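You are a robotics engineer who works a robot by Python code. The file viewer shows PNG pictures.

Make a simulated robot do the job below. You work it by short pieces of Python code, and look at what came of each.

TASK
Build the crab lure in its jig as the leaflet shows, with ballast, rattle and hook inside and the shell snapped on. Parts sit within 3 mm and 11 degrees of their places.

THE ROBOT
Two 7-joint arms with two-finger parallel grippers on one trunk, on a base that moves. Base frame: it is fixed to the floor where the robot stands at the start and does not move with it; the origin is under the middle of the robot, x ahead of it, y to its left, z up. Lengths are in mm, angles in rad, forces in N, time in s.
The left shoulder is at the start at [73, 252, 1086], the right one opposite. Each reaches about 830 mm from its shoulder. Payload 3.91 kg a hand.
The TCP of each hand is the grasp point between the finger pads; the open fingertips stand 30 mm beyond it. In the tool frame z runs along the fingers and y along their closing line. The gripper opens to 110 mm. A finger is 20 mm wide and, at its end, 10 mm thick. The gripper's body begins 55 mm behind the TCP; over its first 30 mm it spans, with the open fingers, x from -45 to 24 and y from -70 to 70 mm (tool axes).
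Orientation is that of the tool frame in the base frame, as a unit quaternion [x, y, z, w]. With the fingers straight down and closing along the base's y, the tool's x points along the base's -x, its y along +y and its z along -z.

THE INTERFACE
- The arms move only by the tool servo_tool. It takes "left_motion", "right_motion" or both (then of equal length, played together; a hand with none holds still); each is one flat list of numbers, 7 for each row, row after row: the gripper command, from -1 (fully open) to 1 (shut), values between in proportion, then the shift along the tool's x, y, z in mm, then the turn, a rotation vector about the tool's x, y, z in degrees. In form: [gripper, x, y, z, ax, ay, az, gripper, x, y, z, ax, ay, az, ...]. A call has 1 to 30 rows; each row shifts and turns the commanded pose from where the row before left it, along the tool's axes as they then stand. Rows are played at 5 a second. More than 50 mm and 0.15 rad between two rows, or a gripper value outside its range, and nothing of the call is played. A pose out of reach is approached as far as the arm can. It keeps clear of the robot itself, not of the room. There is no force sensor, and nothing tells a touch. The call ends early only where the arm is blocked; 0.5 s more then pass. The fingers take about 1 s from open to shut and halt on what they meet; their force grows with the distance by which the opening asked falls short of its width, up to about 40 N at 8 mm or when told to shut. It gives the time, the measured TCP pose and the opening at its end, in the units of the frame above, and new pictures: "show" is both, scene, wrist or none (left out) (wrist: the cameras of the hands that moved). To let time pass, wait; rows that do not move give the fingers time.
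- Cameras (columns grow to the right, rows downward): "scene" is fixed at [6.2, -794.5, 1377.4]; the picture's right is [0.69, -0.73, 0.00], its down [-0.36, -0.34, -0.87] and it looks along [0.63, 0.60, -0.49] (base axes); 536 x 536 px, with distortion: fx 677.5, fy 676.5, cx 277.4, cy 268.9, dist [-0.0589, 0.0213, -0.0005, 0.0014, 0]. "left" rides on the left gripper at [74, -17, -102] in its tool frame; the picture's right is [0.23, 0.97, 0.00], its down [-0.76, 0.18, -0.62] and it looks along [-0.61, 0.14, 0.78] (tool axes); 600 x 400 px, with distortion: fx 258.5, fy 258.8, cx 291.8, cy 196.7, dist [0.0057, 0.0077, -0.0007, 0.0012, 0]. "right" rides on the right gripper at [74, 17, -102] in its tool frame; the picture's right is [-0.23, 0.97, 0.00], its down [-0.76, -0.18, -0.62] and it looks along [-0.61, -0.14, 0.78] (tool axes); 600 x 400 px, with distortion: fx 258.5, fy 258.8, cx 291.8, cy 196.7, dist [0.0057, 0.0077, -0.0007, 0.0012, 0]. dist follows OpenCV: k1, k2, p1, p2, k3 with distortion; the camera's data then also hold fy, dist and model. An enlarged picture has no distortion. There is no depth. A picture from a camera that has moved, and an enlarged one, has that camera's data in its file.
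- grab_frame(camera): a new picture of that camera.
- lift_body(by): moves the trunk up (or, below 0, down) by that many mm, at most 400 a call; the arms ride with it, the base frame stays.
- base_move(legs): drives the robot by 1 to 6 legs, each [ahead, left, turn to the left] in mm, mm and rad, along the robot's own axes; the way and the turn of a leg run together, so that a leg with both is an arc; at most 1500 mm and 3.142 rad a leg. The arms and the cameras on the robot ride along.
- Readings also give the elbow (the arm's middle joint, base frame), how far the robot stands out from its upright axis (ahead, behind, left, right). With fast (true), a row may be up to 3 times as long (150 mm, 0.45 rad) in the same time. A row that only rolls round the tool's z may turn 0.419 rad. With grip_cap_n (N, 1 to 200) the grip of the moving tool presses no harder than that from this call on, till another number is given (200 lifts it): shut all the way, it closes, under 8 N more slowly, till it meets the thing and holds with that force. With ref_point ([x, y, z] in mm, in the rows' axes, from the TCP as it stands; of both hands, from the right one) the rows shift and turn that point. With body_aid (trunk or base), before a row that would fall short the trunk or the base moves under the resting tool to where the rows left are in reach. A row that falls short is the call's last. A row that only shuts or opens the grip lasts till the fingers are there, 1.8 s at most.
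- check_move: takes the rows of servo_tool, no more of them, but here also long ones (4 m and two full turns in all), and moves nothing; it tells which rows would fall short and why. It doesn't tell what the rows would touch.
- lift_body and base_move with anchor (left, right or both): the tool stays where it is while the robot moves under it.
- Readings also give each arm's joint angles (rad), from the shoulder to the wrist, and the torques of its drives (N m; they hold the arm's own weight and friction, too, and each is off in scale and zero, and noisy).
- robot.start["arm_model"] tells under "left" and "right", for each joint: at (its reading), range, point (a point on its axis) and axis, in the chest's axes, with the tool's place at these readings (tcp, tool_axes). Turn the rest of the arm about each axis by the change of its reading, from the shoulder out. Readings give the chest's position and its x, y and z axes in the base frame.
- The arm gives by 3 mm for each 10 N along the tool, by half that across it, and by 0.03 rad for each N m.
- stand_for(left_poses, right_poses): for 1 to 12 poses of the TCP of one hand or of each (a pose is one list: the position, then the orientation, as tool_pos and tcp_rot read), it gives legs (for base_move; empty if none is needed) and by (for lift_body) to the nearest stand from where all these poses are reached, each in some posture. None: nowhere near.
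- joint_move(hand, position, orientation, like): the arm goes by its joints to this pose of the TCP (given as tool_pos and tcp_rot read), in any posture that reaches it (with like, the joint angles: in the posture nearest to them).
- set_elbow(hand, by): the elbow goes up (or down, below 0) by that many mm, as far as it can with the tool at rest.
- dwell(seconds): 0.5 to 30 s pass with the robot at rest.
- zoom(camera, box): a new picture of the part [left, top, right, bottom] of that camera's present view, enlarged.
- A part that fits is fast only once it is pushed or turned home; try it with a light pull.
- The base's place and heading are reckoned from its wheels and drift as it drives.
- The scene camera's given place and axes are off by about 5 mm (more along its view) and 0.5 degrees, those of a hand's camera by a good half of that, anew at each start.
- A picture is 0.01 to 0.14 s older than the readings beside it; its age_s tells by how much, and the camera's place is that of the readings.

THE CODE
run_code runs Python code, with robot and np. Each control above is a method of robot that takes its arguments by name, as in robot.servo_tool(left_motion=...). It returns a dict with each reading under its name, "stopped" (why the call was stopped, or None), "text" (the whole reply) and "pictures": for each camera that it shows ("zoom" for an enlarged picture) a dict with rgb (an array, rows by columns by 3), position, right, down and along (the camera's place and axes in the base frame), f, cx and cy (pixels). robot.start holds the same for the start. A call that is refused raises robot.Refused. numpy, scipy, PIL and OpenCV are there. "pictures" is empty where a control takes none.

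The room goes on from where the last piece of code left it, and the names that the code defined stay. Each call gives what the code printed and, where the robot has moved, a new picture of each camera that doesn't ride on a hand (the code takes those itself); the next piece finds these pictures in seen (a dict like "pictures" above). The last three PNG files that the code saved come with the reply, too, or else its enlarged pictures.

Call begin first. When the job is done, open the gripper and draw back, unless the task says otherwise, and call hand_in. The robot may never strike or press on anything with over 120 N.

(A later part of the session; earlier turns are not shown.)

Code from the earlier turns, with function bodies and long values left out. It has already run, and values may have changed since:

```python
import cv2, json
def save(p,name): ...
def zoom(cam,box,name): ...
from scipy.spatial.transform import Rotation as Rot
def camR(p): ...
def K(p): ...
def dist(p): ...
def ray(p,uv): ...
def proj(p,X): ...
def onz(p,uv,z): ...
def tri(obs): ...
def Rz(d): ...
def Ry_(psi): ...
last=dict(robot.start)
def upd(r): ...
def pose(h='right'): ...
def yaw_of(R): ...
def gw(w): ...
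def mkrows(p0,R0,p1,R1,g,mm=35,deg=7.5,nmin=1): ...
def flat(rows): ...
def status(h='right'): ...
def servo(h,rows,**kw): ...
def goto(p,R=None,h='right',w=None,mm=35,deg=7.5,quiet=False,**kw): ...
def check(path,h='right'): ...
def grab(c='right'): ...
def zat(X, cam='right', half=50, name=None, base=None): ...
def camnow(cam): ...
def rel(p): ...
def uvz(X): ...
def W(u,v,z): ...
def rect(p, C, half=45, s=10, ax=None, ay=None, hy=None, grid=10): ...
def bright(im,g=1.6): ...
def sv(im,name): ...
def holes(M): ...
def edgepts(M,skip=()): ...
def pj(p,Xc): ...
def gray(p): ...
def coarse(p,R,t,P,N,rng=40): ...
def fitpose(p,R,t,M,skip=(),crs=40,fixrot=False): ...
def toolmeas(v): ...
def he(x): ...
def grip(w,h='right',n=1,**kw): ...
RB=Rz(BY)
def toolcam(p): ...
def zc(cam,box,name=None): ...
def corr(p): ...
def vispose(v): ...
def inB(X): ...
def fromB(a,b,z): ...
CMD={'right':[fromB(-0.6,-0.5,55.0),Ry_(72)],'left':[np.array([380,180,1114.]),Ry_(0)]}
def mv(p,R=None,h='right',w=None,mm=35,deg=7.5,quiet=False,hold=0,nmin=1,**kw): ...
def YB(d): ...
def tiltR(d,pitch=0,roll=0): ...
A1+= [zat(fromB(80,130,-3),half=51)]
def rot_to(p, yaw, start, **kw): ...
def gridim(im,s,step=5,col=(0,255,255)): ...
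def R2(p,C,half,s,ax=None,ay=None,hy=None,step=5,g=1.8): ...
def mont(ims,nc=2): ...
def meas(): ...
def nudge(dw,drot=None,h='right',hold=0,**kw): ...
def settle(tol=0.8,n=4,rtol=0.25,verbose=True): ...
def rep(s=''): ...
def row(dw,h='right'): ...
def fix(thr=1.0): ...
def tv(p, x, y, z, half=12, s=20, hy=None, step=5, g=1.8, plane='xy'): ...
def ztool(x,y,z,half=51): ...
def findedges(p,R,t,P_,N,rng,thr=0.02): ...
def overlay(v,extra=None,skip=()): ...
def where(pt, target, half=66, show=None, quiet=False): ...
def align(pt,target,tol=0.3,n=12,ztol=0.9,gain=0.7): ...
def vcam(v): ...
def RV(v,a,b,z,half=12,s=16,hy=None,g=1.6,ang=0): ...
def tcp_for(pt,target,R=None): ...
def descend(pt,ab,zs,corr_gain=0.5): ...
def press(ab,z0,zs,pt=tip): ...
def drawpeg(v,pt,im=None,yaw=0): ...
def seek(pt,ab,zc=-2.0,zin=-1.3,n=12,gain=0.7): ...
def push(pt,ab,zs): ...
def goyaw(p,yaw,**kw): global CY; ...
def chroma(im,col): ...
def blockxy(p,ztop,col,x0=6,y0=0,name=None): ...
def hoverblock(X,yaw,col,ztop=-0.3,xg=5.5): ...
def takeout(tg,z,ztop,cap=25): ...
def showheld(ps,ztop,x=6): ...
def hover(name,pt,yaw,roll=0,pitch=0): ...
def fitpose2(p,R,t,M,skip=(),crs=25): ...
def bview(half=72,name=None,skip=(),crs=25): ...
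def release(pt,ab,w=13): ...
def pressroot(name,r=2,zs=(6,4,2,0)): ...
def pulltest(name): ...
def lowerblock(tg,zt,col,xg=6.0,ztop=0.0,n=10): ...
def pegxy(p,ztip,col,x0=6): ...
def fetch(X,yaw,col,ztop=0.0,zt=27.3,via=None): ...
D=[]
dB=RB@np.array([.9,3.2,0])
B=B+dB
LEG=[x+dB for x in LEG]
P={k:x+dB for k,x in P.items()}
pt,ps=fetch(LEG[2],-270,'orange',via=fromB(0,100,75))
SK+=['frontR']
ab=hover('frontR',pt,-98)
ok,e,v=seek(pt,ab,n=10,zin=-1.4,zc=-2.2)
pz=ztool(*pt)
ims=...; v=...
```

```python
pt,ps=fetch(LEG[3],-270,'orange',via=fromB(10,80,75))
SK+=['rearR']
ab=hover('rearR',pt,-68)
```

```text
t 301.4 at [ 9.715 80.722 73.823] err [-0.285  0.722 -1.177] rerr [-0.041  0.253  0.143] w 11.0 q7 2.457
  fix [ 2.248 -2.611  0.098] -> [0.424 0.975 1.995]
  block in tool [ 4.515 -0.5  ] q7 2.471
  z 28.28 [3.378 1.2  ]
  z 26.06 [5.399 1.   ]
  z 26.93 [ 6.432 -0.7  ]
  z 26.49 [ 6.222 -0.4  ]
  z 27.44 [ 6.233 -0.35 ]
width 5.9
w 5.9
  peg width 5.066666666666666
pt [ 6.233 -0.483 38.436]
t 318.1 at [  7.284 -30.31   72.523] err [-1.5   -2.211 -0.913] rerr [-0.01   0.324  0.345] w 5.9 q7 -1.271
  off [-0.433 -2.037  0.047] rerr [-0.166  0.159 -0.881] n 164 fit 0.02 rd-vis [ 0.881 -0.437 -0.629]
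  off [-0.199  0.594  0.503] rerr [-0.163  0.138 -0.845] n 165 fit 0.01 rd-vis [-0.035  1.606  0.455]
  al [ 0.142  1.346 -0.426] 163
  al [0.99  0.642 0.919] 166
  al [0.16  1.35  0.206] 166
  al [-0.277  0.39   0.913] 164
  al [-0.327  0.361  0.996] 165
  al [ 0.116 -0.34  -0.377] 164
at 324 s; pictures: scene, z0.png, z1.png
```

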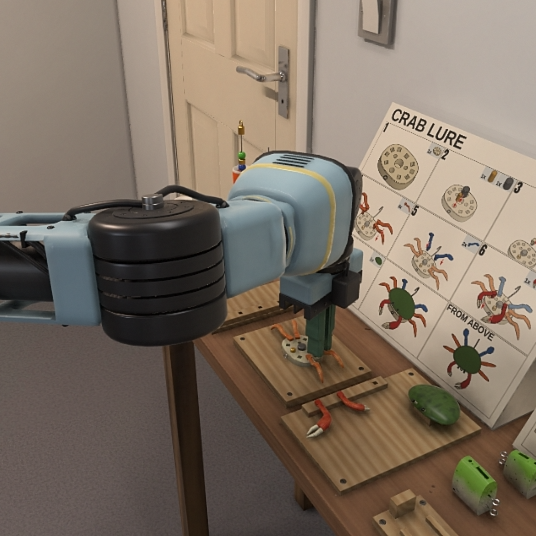

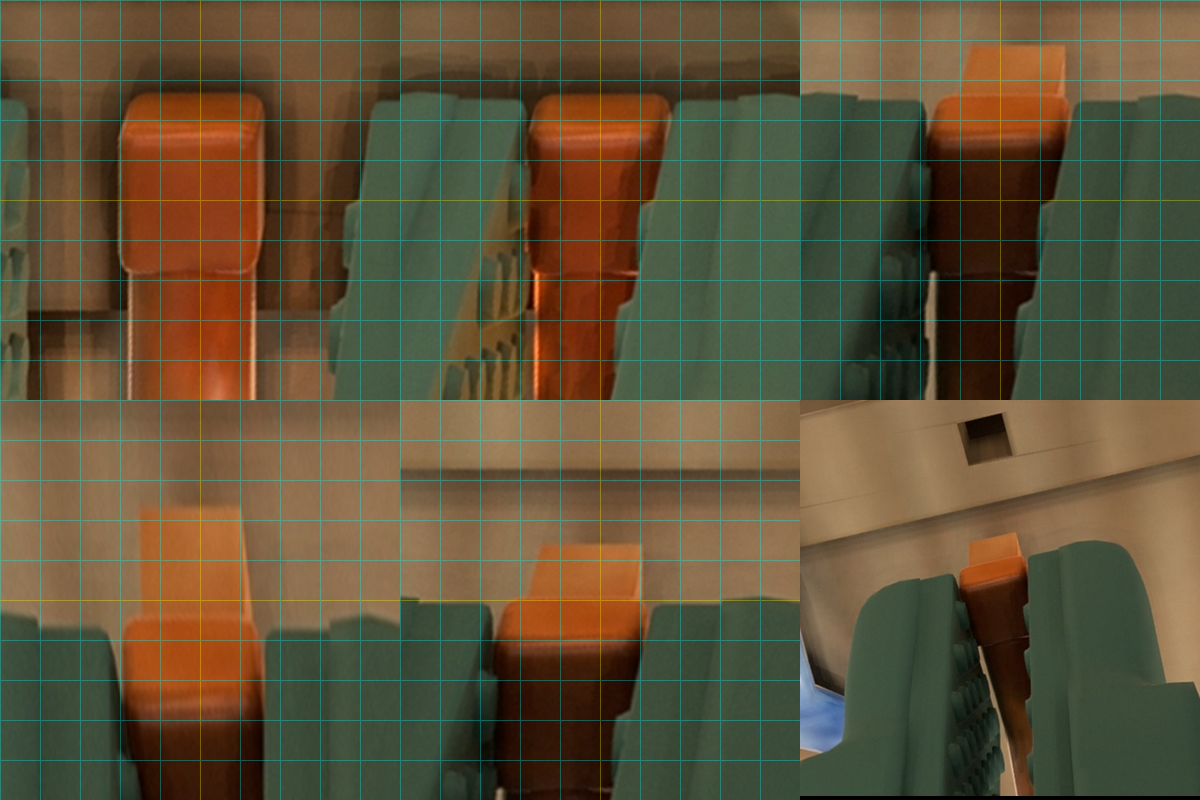

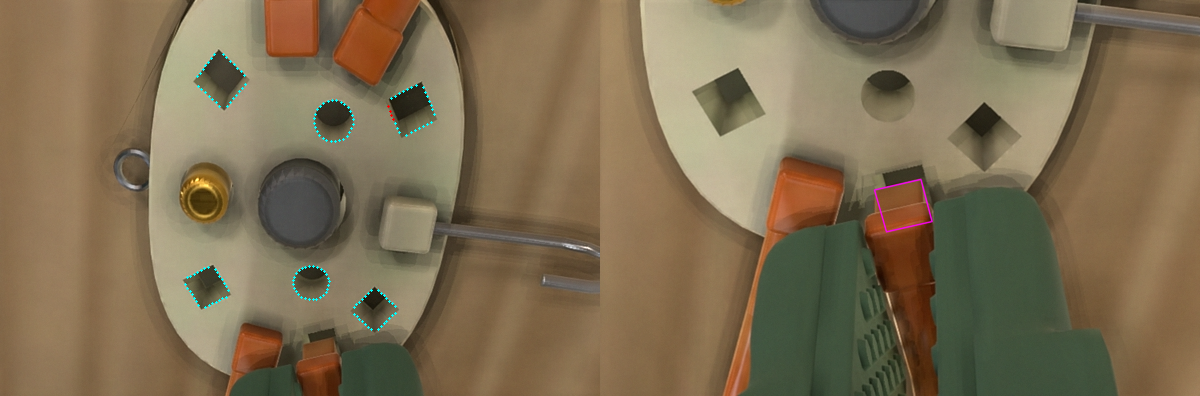

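```python
def insert(pt,ab,ang,w=10):
    ok,e,v=seek(pt,ab,n=12,zin=-1.5,zc=-2.3)
    zend=4.5-(pt[2]-30)
    if ok and e[2]>zend+.6:
        e,v=push(pt,ab,(zend-.2,))
        if e[2]>zend+.8: e,v=push(pt,ab,(zend-1.,))
    pz=ztool(*pt); ims=[drawpeg(pz,pt,bright(pz['rgb'],1.5).copy())]
    if ok and e[2]<-2.8:
        v1,v2=release(pt,ab,w=w); ims+=[v2,zat(B,'scene',45),RV(v2,*ab,4,10,24,ang=ang)]
    else: print('NOT RELEASED',e)
    sv(mont(ims),'z1.png')
insert(pt,ab,-68)
```

```text
seek [-0.126 -0.593 -3.171] 13.28 149
  cmd -4.135848227412407 at [-0.022 -0.547 -4.192] [12.86, 4.1, 7.05, -2.57, -0.29, -0.05, 0.08] 147
width 9.7
at 328 s; pictures: scene, z1.png
```

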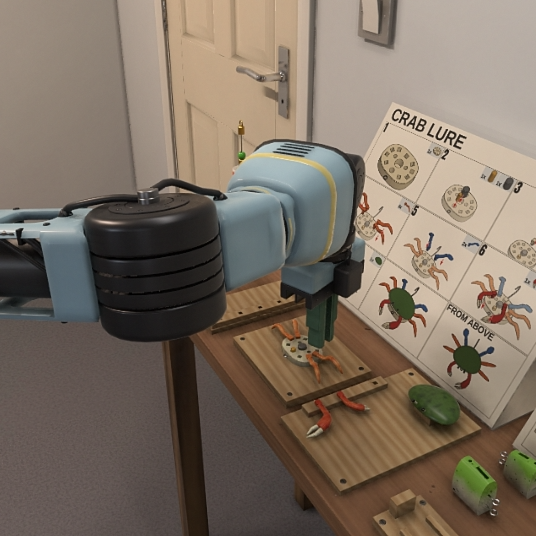

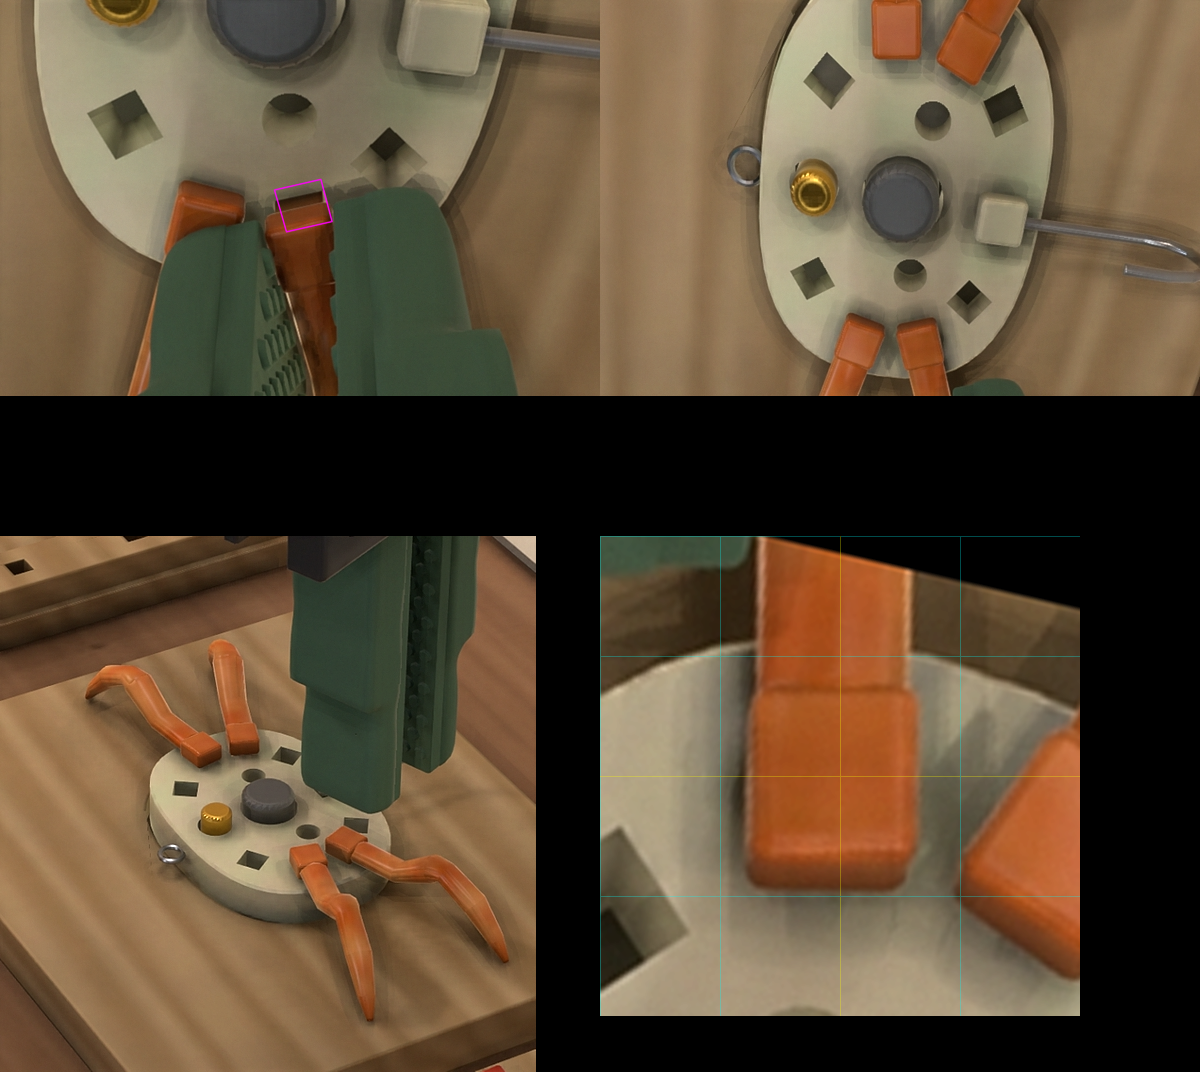

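```python
ptn=np.array([6,0,38.])
print(last['right_joint angles'],last['right_elbow'])
print(check([(fromB(10,0,75),YB(-20)),(tcp_for(ptn,(13.5,15,35),YB(36.5)),YB(36.5)),(tcp_for(ptn,(13.5,15,-4),YB(36.5)),YB(36.5))]))
pt,ps=fetch(LEG[4],-270,'blue',via=fromB(20,80,75))
sv(mont([A1[2]]),'z2.png')
```

```text
[-0.639, 1.979, 1.042, 1.574, -1.414, 1.41, -1.293] [266.8, -426.6, 1133.4]
every row is in reach
t 335.6 at [19.014 79.41  72.223] err [-0.986 -0.59  -2.777] rerr [-0.067  0.093 -0.11 ] w 9.7 q7 2.424
  fix [ 0.529 -1.051  0.987] -> [-0.73  -0.567  0.704]
  block in tool [ 5.193 -0.35 ] q7 2.36
  z 27.11 [5.615 0.1  ]
width 6.3
w 6.3
  peg width 5.166666666666667
pt [ 5.8   -0.2   38.112]
at 344 s; pictures: scene, z0.png, z2.png
```

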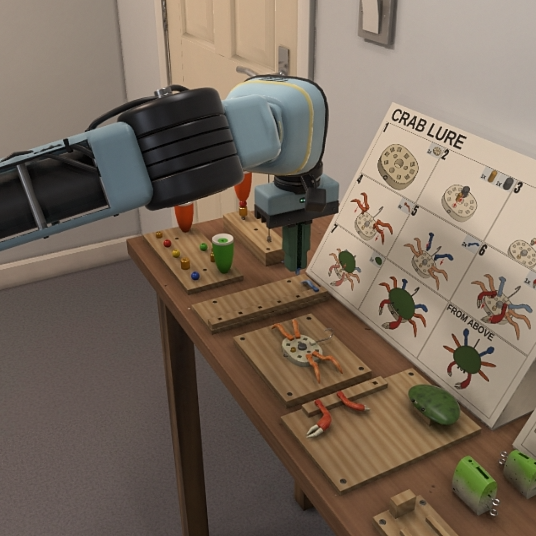

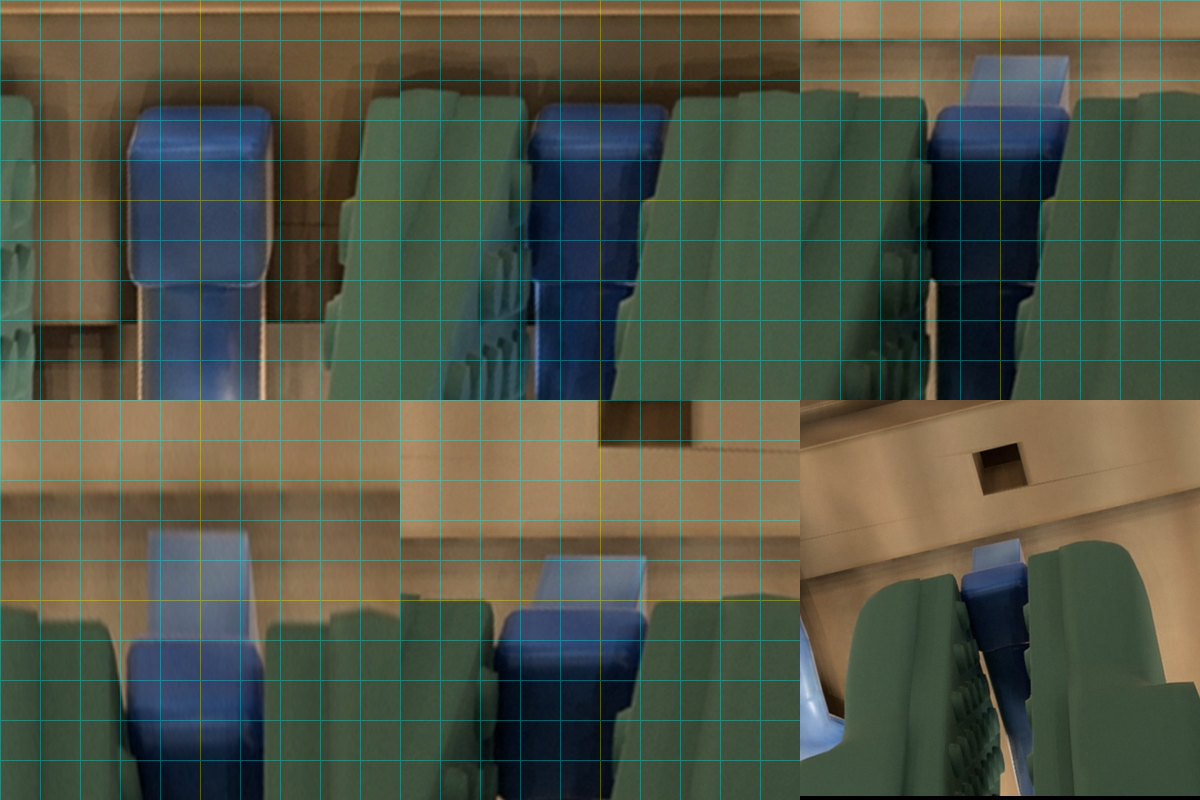

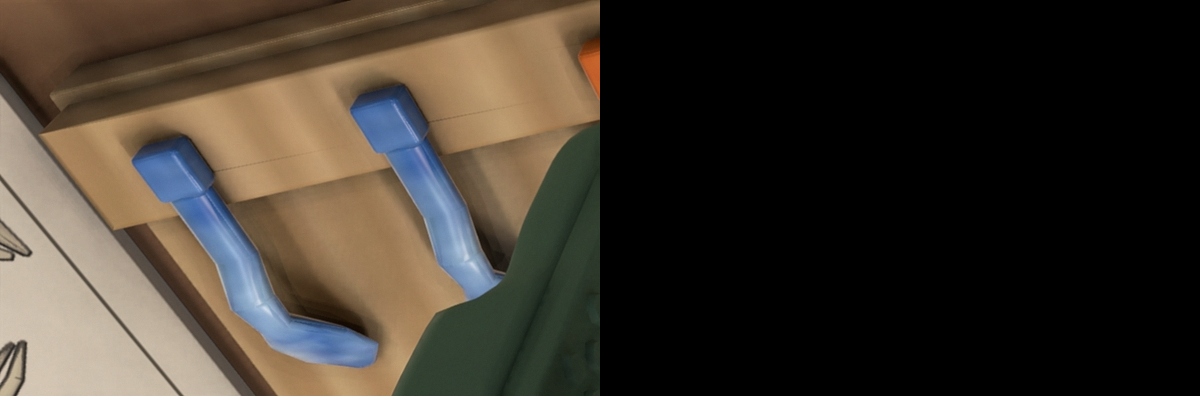

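```python
goyaw(fromB(15,20,80),-20)
SK+=['padL']
ab=hover('padL',pt,35); print(last['right_joint angles'],last['right_elbow'])
```

```text
t 352.9 at [14.315 17.927 74.523] err [-0.685 -2.073 -5.477] rerr [-0.141  0.292  0.252] w 6.3 q7 -2.016
t 355.2 at [17.669 16.731 69.923] err [-0.468 -1.759 -3.188] rerr [ 0.     0.    -0.027] w 6.3 q7 -2.979
  off [ 1.163 -2.289 -3.041] rerr [-0.081 -0.018 -0.502] n 140 fit 0.00 rd-vis [0.233 0.846 0.097]
  off [-1.511  0.828  0.133] rerr [ 0.032 -0.105 -0.474] n 140 fit 0.03 rd-vis [ 0.35   1.546 -0.055]
  al [ 0.251 -0.569 -1.237] 138
  al [ 0.353 -0.274 -1.048] 138
  al [ 0.381 -0.179  1.26 ] 140
  al [ 0.409 -0.228  1.189] 140
  al [-0.477  0.267  0.151] 139
  al [-0.567  0.16  -0.981] 138
  al [ 0.274 -0.387 -0.079] 140
  al [ 0.357 -0.331  0.006] 140
[-0.756, 2.075, 1.143, 1.557, -1.435, 1.389, -2.976] [298.7, -406.2, 1122.0]
at 361 s; pictures: scene, z1.png
```

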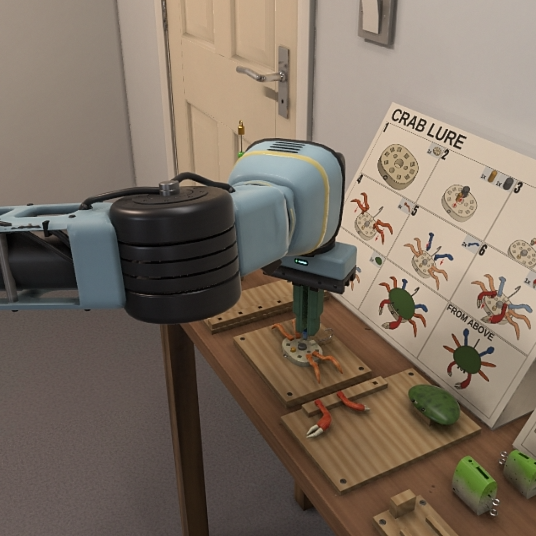

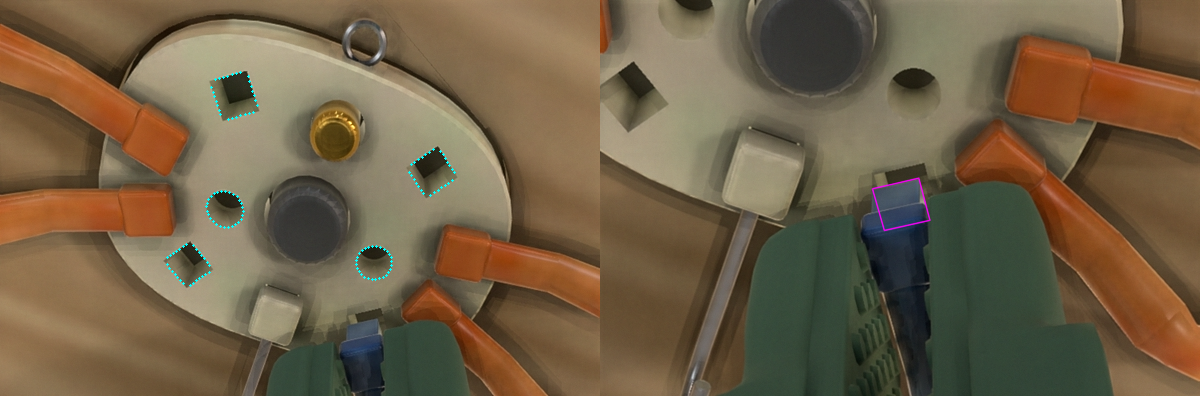

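```python
insert(pt,ab,35)
```

```text
seek [ 0.019 -0.279 -2.682] 14.38 135
  cmd -3.8115422745516527 at [-0.054 -0.283 -3.801] [13.9, 3.51, 7.08, -1.7, 0.02, -0.2, 0.08] 131
width 9.8
at 365 s; pictures: scene, z1.png
```

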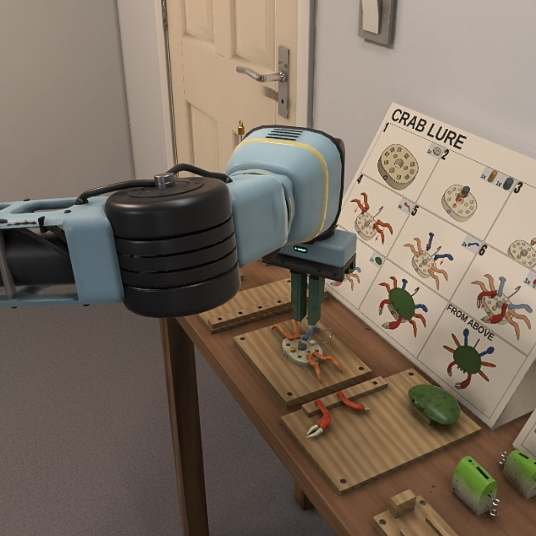

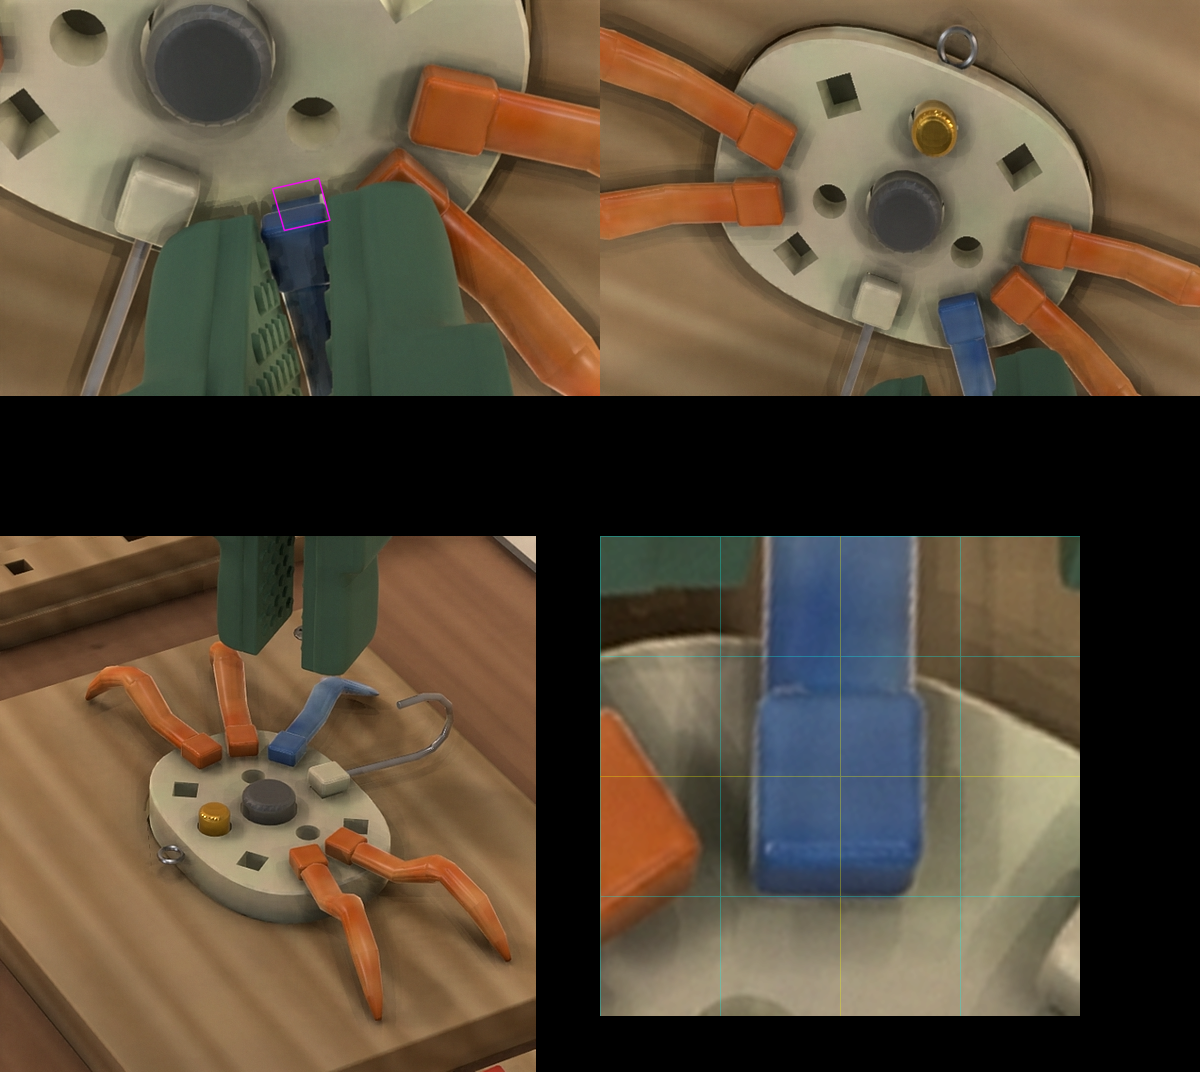

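```python
pt,ps=fetch(LEG[5],-270,'blue',via=fromB(20,80,75))
goyaw(fromB(15,0,85),-60)
SK+=['padR']
ab=hover('padR',pt,-35)
```

```text
t 376.2 at [20.342 79.855 74.923] err [ 0.342 -0.145 -0.077] rerr [ 0.093  0.067 -0.177] w 9.8 q7 2.423
  fix [-0.218 -1.877 -1.071] -> [-0.71   0.631 -0.089]
  block in tool [ 4.384 -0.75 ] q7 2.241
  z 25.97 [ 5.398 -0.9  ]
  z 25.86 [ 5.499 -0.95 ]
  z 28.04 [ 5.166 -0.1  ]
  z 28.81 [ 5.328 -1.15 ]
  z 26.76 [ 6.583 -0.25 ]
  z 27.57 [5.723 0.6  ]
  z 27.57 [5.825 0.5  ]
  z 26.43 [ 6.477 -0.35 ]
  z 27.74 [6.083 0.3  ]
  z 26.41 [ 5.3   -1.125]
width 6.1
w 6.1
  peg width 5.1
pt [ 6.    -0.4   37.409]
t 396.5 at [13.491  0.565 82.123] err [-1.509  0.565 -2.877] rerr [0.113 0.5   0.141] w 6.1 q7 -1.358
t 397.7 at [ 18.74  -17.293  70.023] err [ 0.096  0.821 -2.385] rerr [-0.154 -0.051 -0.056] w 6.1 q7 -1.84
  off [-0.075 -0.467 -0.967] rerr [-0.028 -0.042 -0.526] n 112 fit 0.03 rd-vis [ 0.265  0.905 -0.289]
  off [0.556 0.643 0.069] rerr [-0.103 -0.179 -0.543] n 112 fit 0.01 rd-vis [-0.112  1.544  0.15 ]
  al [-0.239 -0.32   0.585] 112
at 400 s; pictures: scene, z0.png, z1.png
```

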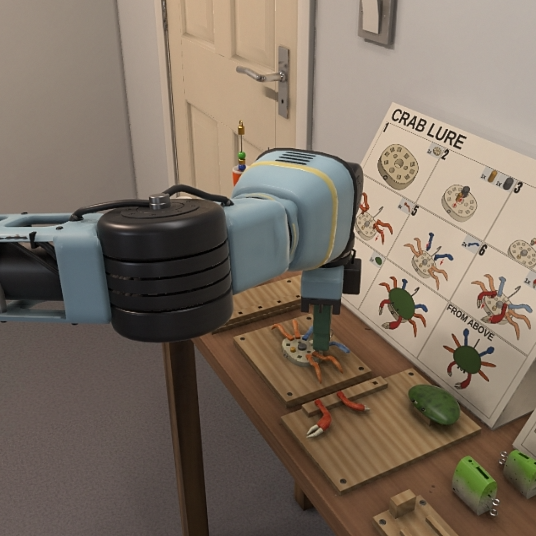

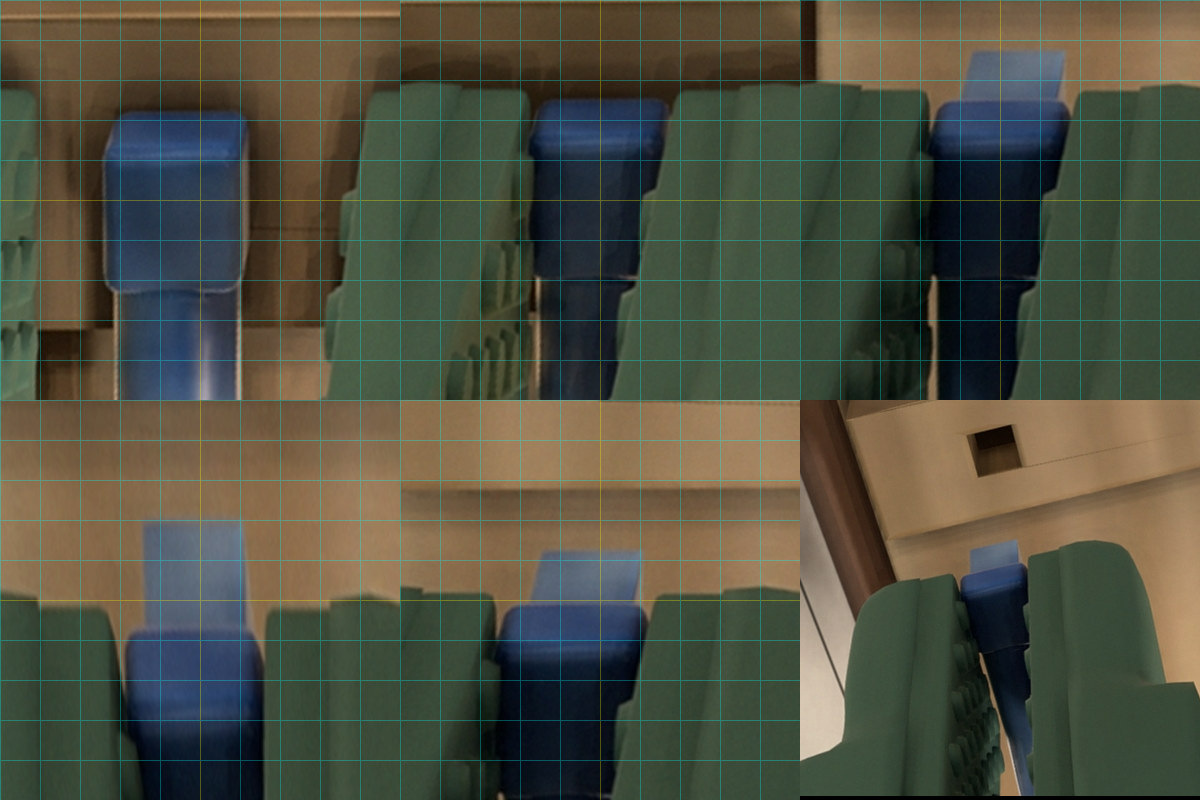

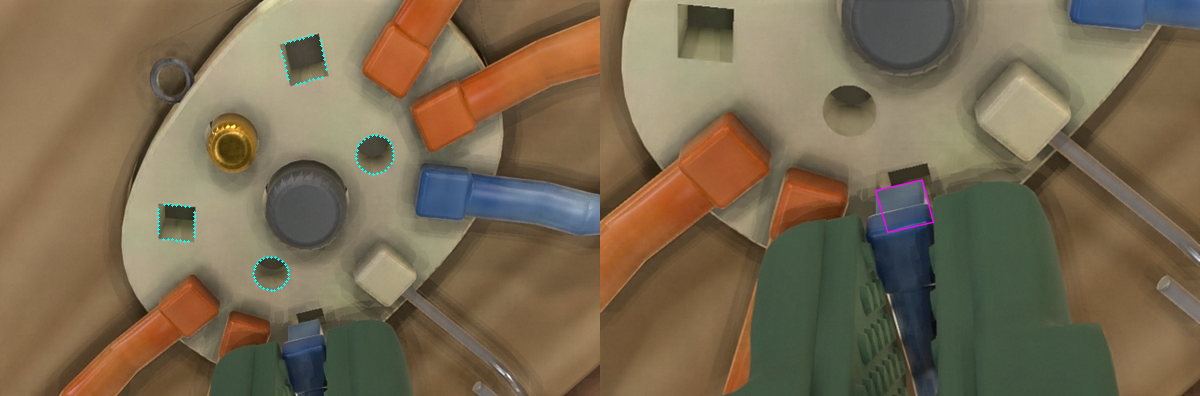

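```python
ok,e,v=seek(pt,ab,n=12,zin=-1.5,zc=-2.5)
if ok and e[2]>-2.8: e,v=push(pt,ab,(-3.6,))
pz=ztool(*pt); sv(mont([overlay(v,skip=SK),drawpeg(pz,pt,bright(pz['rgb'],1.5).copy())]),'z1.png')
```

```text
seek [ 0.001  0.121 -2.931] 13.8 110
at 401 s; pictures: scene, z1.png
```

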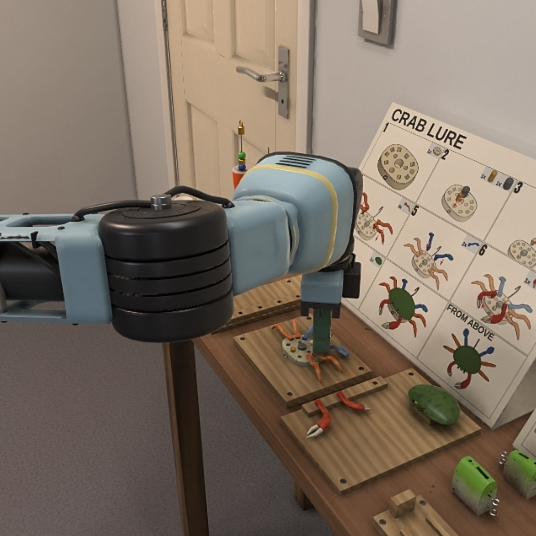

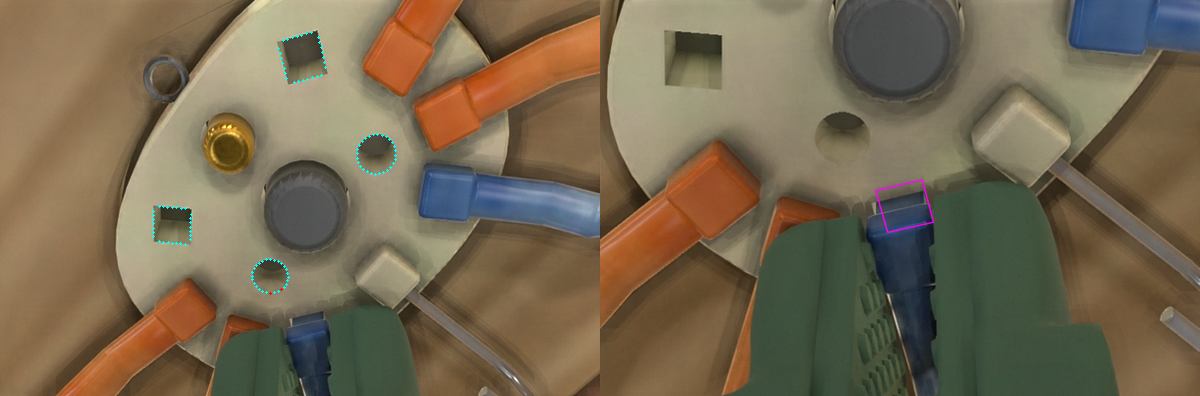

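```python
v1,v2=release(pt,ab,w=10)
sv(mont([v1,v2,zat(B,'scene',45),RV(v2,*ab,4,10,24,ang=-35)]),'z1.png')
```

```text
width 9.9
at 403 s; pictures: scene, z1.png
```

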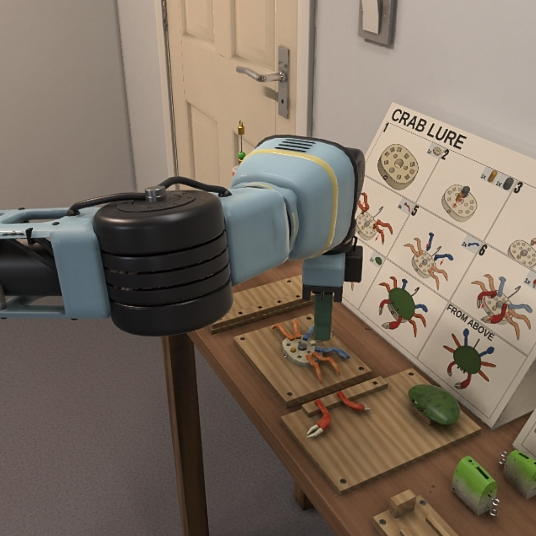

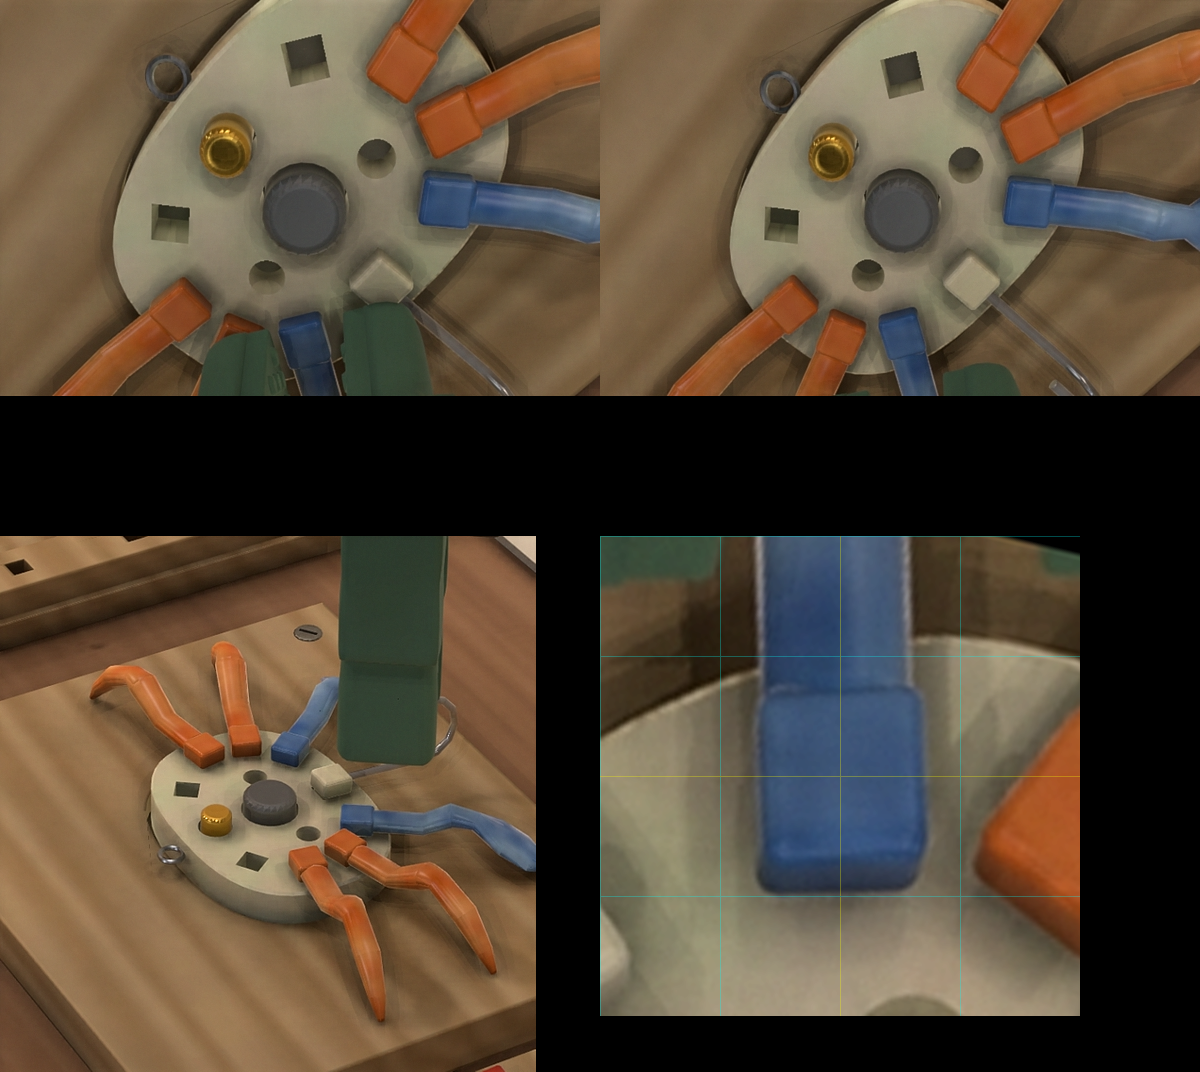

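```python
X=P['csm'].copy()
pt,ps=fetch(X,-90,'red',ztop=-0.4,zt=26.9)
goyaw(fromB(-15,0,85),-200)
ab=hover('clawL',pt,-215)
```

```text
t 406.1 at [  -4.028 -108.564   75.823] err [ 1.561 -0.875  0.823] rerr [ 0.041 -0.253 -0.017] w 9.9 q7 -1.045
  fix [-1.886 -0.61  -0.529] -> [ 0.363  1.272 -0.289]
  block in tool [ 6.228 -0.1  ] q7 -1.04
  z 26.57 [5.614 1.6  ]
  z 28.13 [5.887 0.75 ]
  z 27.52 [ 6.187 -0.25 ]
  z 27.57 [ 6.086 -0.25 ]
  z 27.11 [ 6.029 -0.3  ]
width 6.1
w 6.1
  peg width 5.233333333333333
pt [ 6.167 -0.133 38.506]
t 419.7 at [-15.032   0.073  83.123] err [-0.032  0.073 -1.877] rerr [-0.141  0.292  0.106] w 6.1 q7 1.148
t 420.5 at [-19.299  17.205  70.223] err [-1.171 -1.223 -3.283] rerr [-0.204  0.359  0.046] w 6.1 q7 1.457
  off [-2.337 -0.951 -2.093] rerr [-0.171  0.341  0.765] n 112 fit 0.03 rd-vis [ 0.935  0.134 -0.186]
  off [ 0.148 -0.448 -0.405] rerr [0.285 0.131 0.574] n 102 fit 0.03 rd-vis [0.635 0.828 0.694]
  al [-0.538  0.008 -0.68 ] 90
  al [ 0.268 -0.418 -0.673] 83
  al [0.714 0.605 0.244] 91
  al [ 0.35  -0.348  0.463] 91
  al [-0.568  0.052 -0.623] 90
  al [ 0.276 -0.476 -0.669] 83
  al [0.741 0.51  0.311] 91
  al [-0.486  0.143  0.416] 93
at 427 s; pictures: scene, z0.png, z1.png
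```

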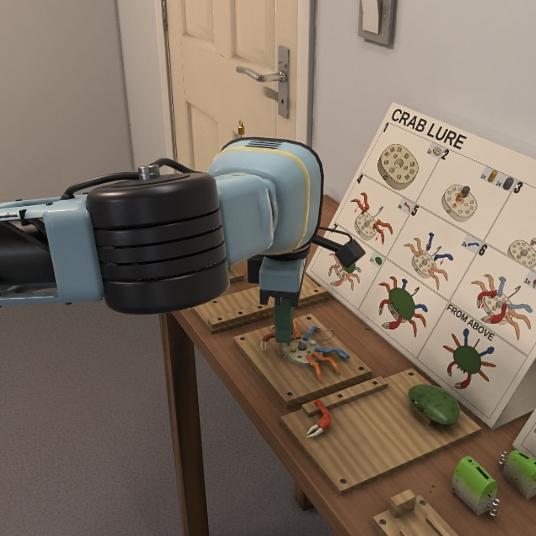

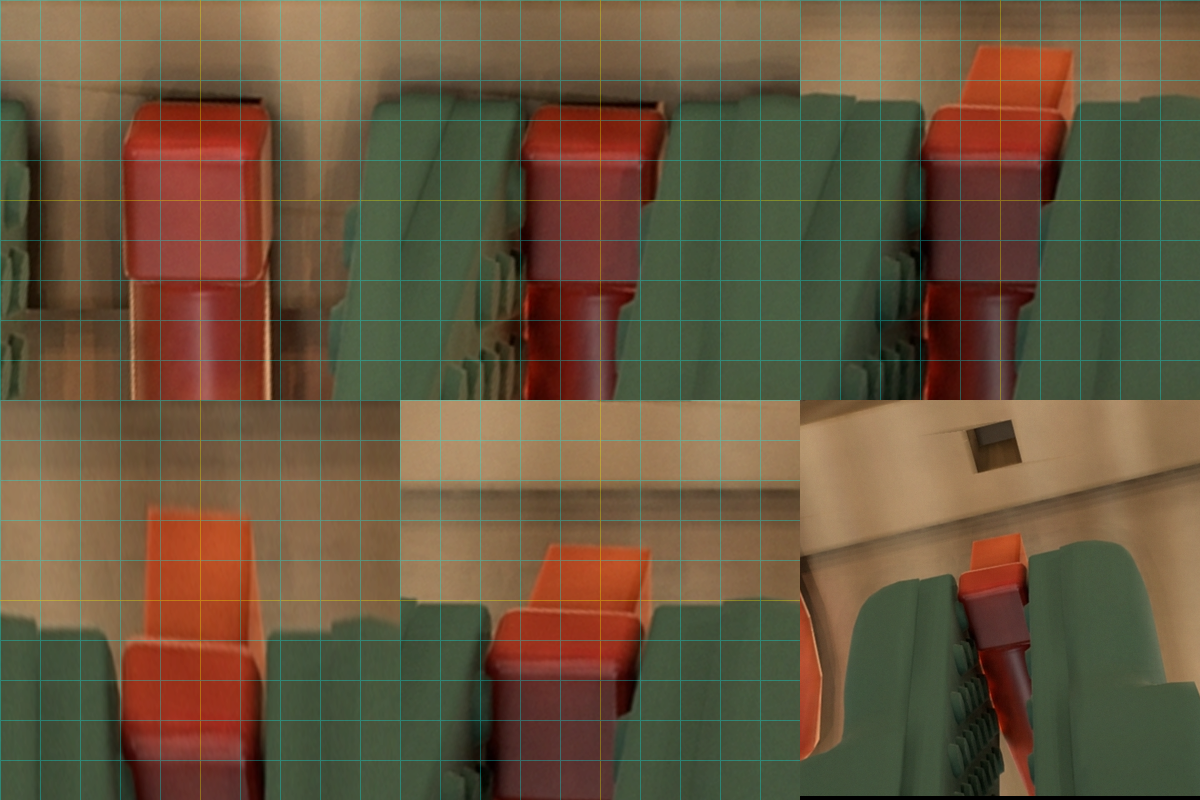

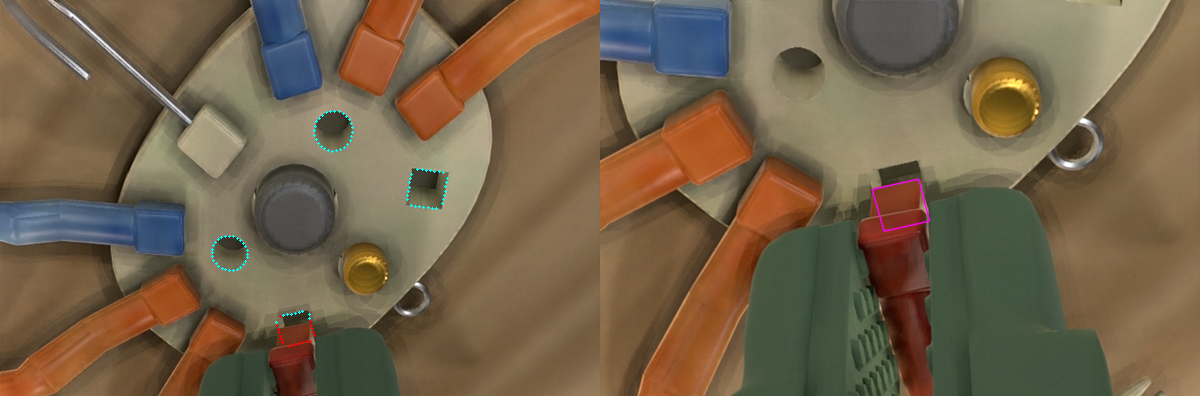

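```python
mv(CMD['right'][0]+[0,0,15],quiet=True)
pt=np.array([6.1,-0.05,38.5])
ab=hover('clawL',pt,-215,roll=2,pitch=-3.5)
import shutil; shutil.move('z1.png','z0.png')
SK+=['clawL']
ok,e,v=seek(pt,ab,n=12,zin=-1.5,zc=-2.3)
pz=ztool(*pt); sv(mont([overlay(v,skip=SK),drawpeg(pz,pt,bright(pz['rgb'],1.5).copy())]),'z1.png')
```

```text
t 428.2 at [-17.082  15.311  74.523] err [-0.219 -0.692  0.748] rerr [-0.051  0.154 -0.21 ] w 6.1 q7 1.447
  off [-0.945 -0.956  1.852] rerr [-0.185  0.191  0.446] n 112 fit 0.01 rd-vis [ 0.822  1.11  -0.551]
  off [ 0.68  -0.592 -0.579] rerr [-0.257  0.199  0.47 ] n 104 fit 0.02 rd-vis [ 1.38   1.123 -0.822]
  al [ 0.22   0.94  -0.516] 88
  al [ 1.094  0.394 -0.25 ] 80
  al [-0.238  0.113  0.659] 91
  seek [ 0.77   0.329 -0.942] 12.52 72
  seek [ 0.622 -0.069 -0.839] 12.89 73
  seek [ 0.598 -0.13  -0.782] 12.66 73
  seek [-0.056  0.162 -0.868] 12.72 77
  seek [-0.067  0.205 -0.934] 11.75 74
  seek [-0.16   0.099 -0.983] 11.84 72
  seek [-0.246 -0.089 -0.958] 11.73 73
  seek [-0.007 -0.678 -0.957] 11.32 75
  seek [-0.027 -0.718 -1.042] 11.77 76
  seek [-0.12  -0.911 -0.965] 11.02 75
  seek [-0.318 -0.331 -0.981] 11.99 75
  seek [-0.339 -0.286 -1.001] 11.47 76
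at 438 s; pictures: scene, z0.png, z1.png
```

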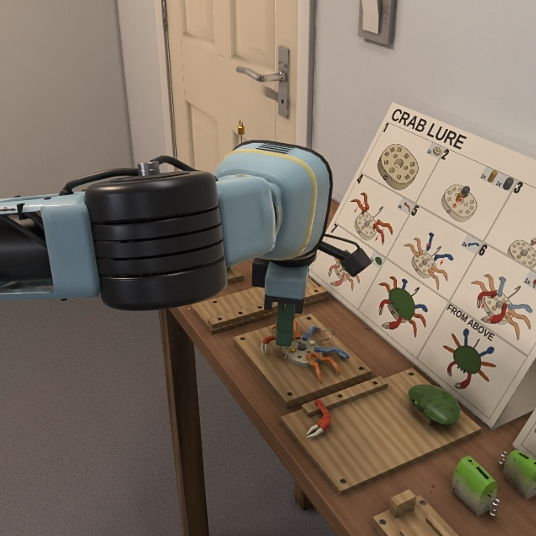

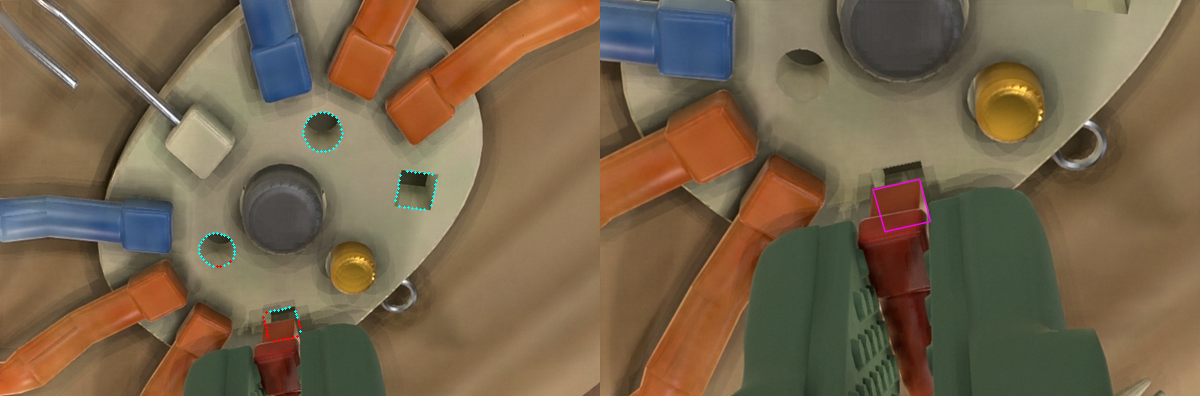

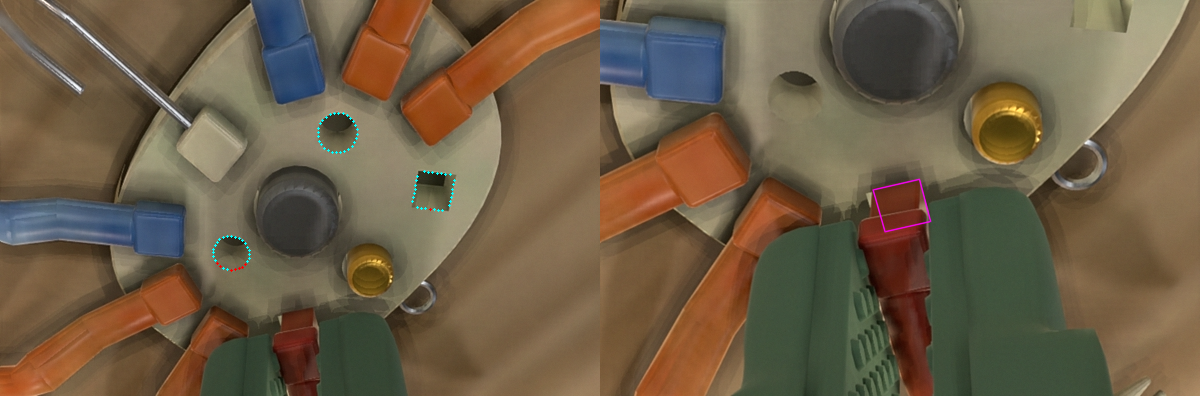

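```python
pt=np.array([6.55,0.07,37.55])
mv(tcp_for(pt,(*ab,3)),mm=2,quiet=True)
e,v=align(pt,(*ab,2.5),tol=.35,n=8,gain=.6); CMD['right'][0]=tcp_for(pt,(*ab,2.5))
ok,e,v=seek(pt,ab,n=10,zin=-1.0,zc=-1.8)
pz=ztool(*pt); sv(mont([overlay(v,skip=SK),drawpeg(pz,pt,bright(pz['rgb'],1.5).copy())]),'z1.png')
```

```text
al [-0.603  0.462 -0.809] 80
  al [-0.503  0.611  0.528] 80
  al [ 0.152  0.123 -0.392] 79
  seek [-0.769  1.012 -2.282] 13.38 76
at 440 s; pictures: scene, z1.png
```

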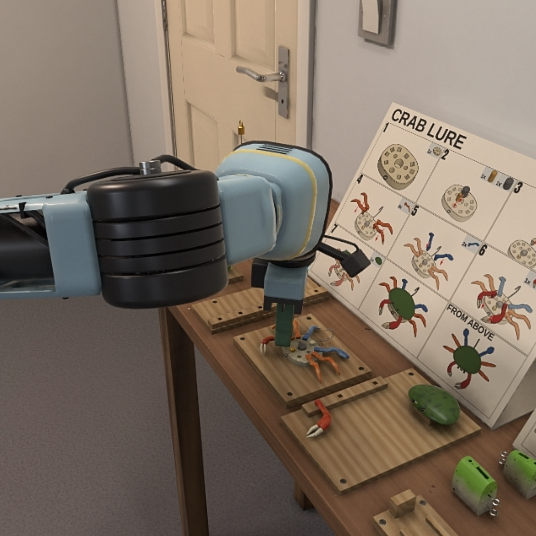

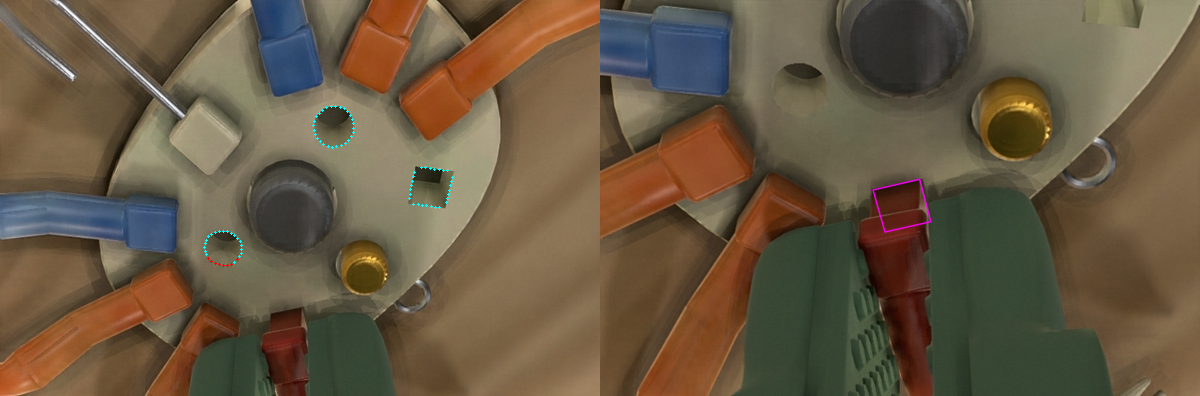

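```python
e,v=where(pt,(*ab,0))
q=dict(pz); q['R'],q['t']=v['R'],v['t']
im=RV(q,*ab,0,8,40,ang=145,g=2.2)
cv2.rectangle(im,(320-108,320-108),(320+108,320+108),(255,0,255),1)
sv(mont([im[::-1,::-1].copy(),zat(fromB(-20,15,0),'scene',45)]),'z1.png')
print(last['right_joint torques'])
```

```text
off [-0.76   1.02  -2.298] rerr [-0.079  0.028  0.669] n 73 fit 0.22 rd-vis [ 1.566  0.724 -0.438]
[13.38, 5.64, 7.31, -1.71, 0.05, -0.16, 0.15]
at 440 s; pictures: z1.png
```

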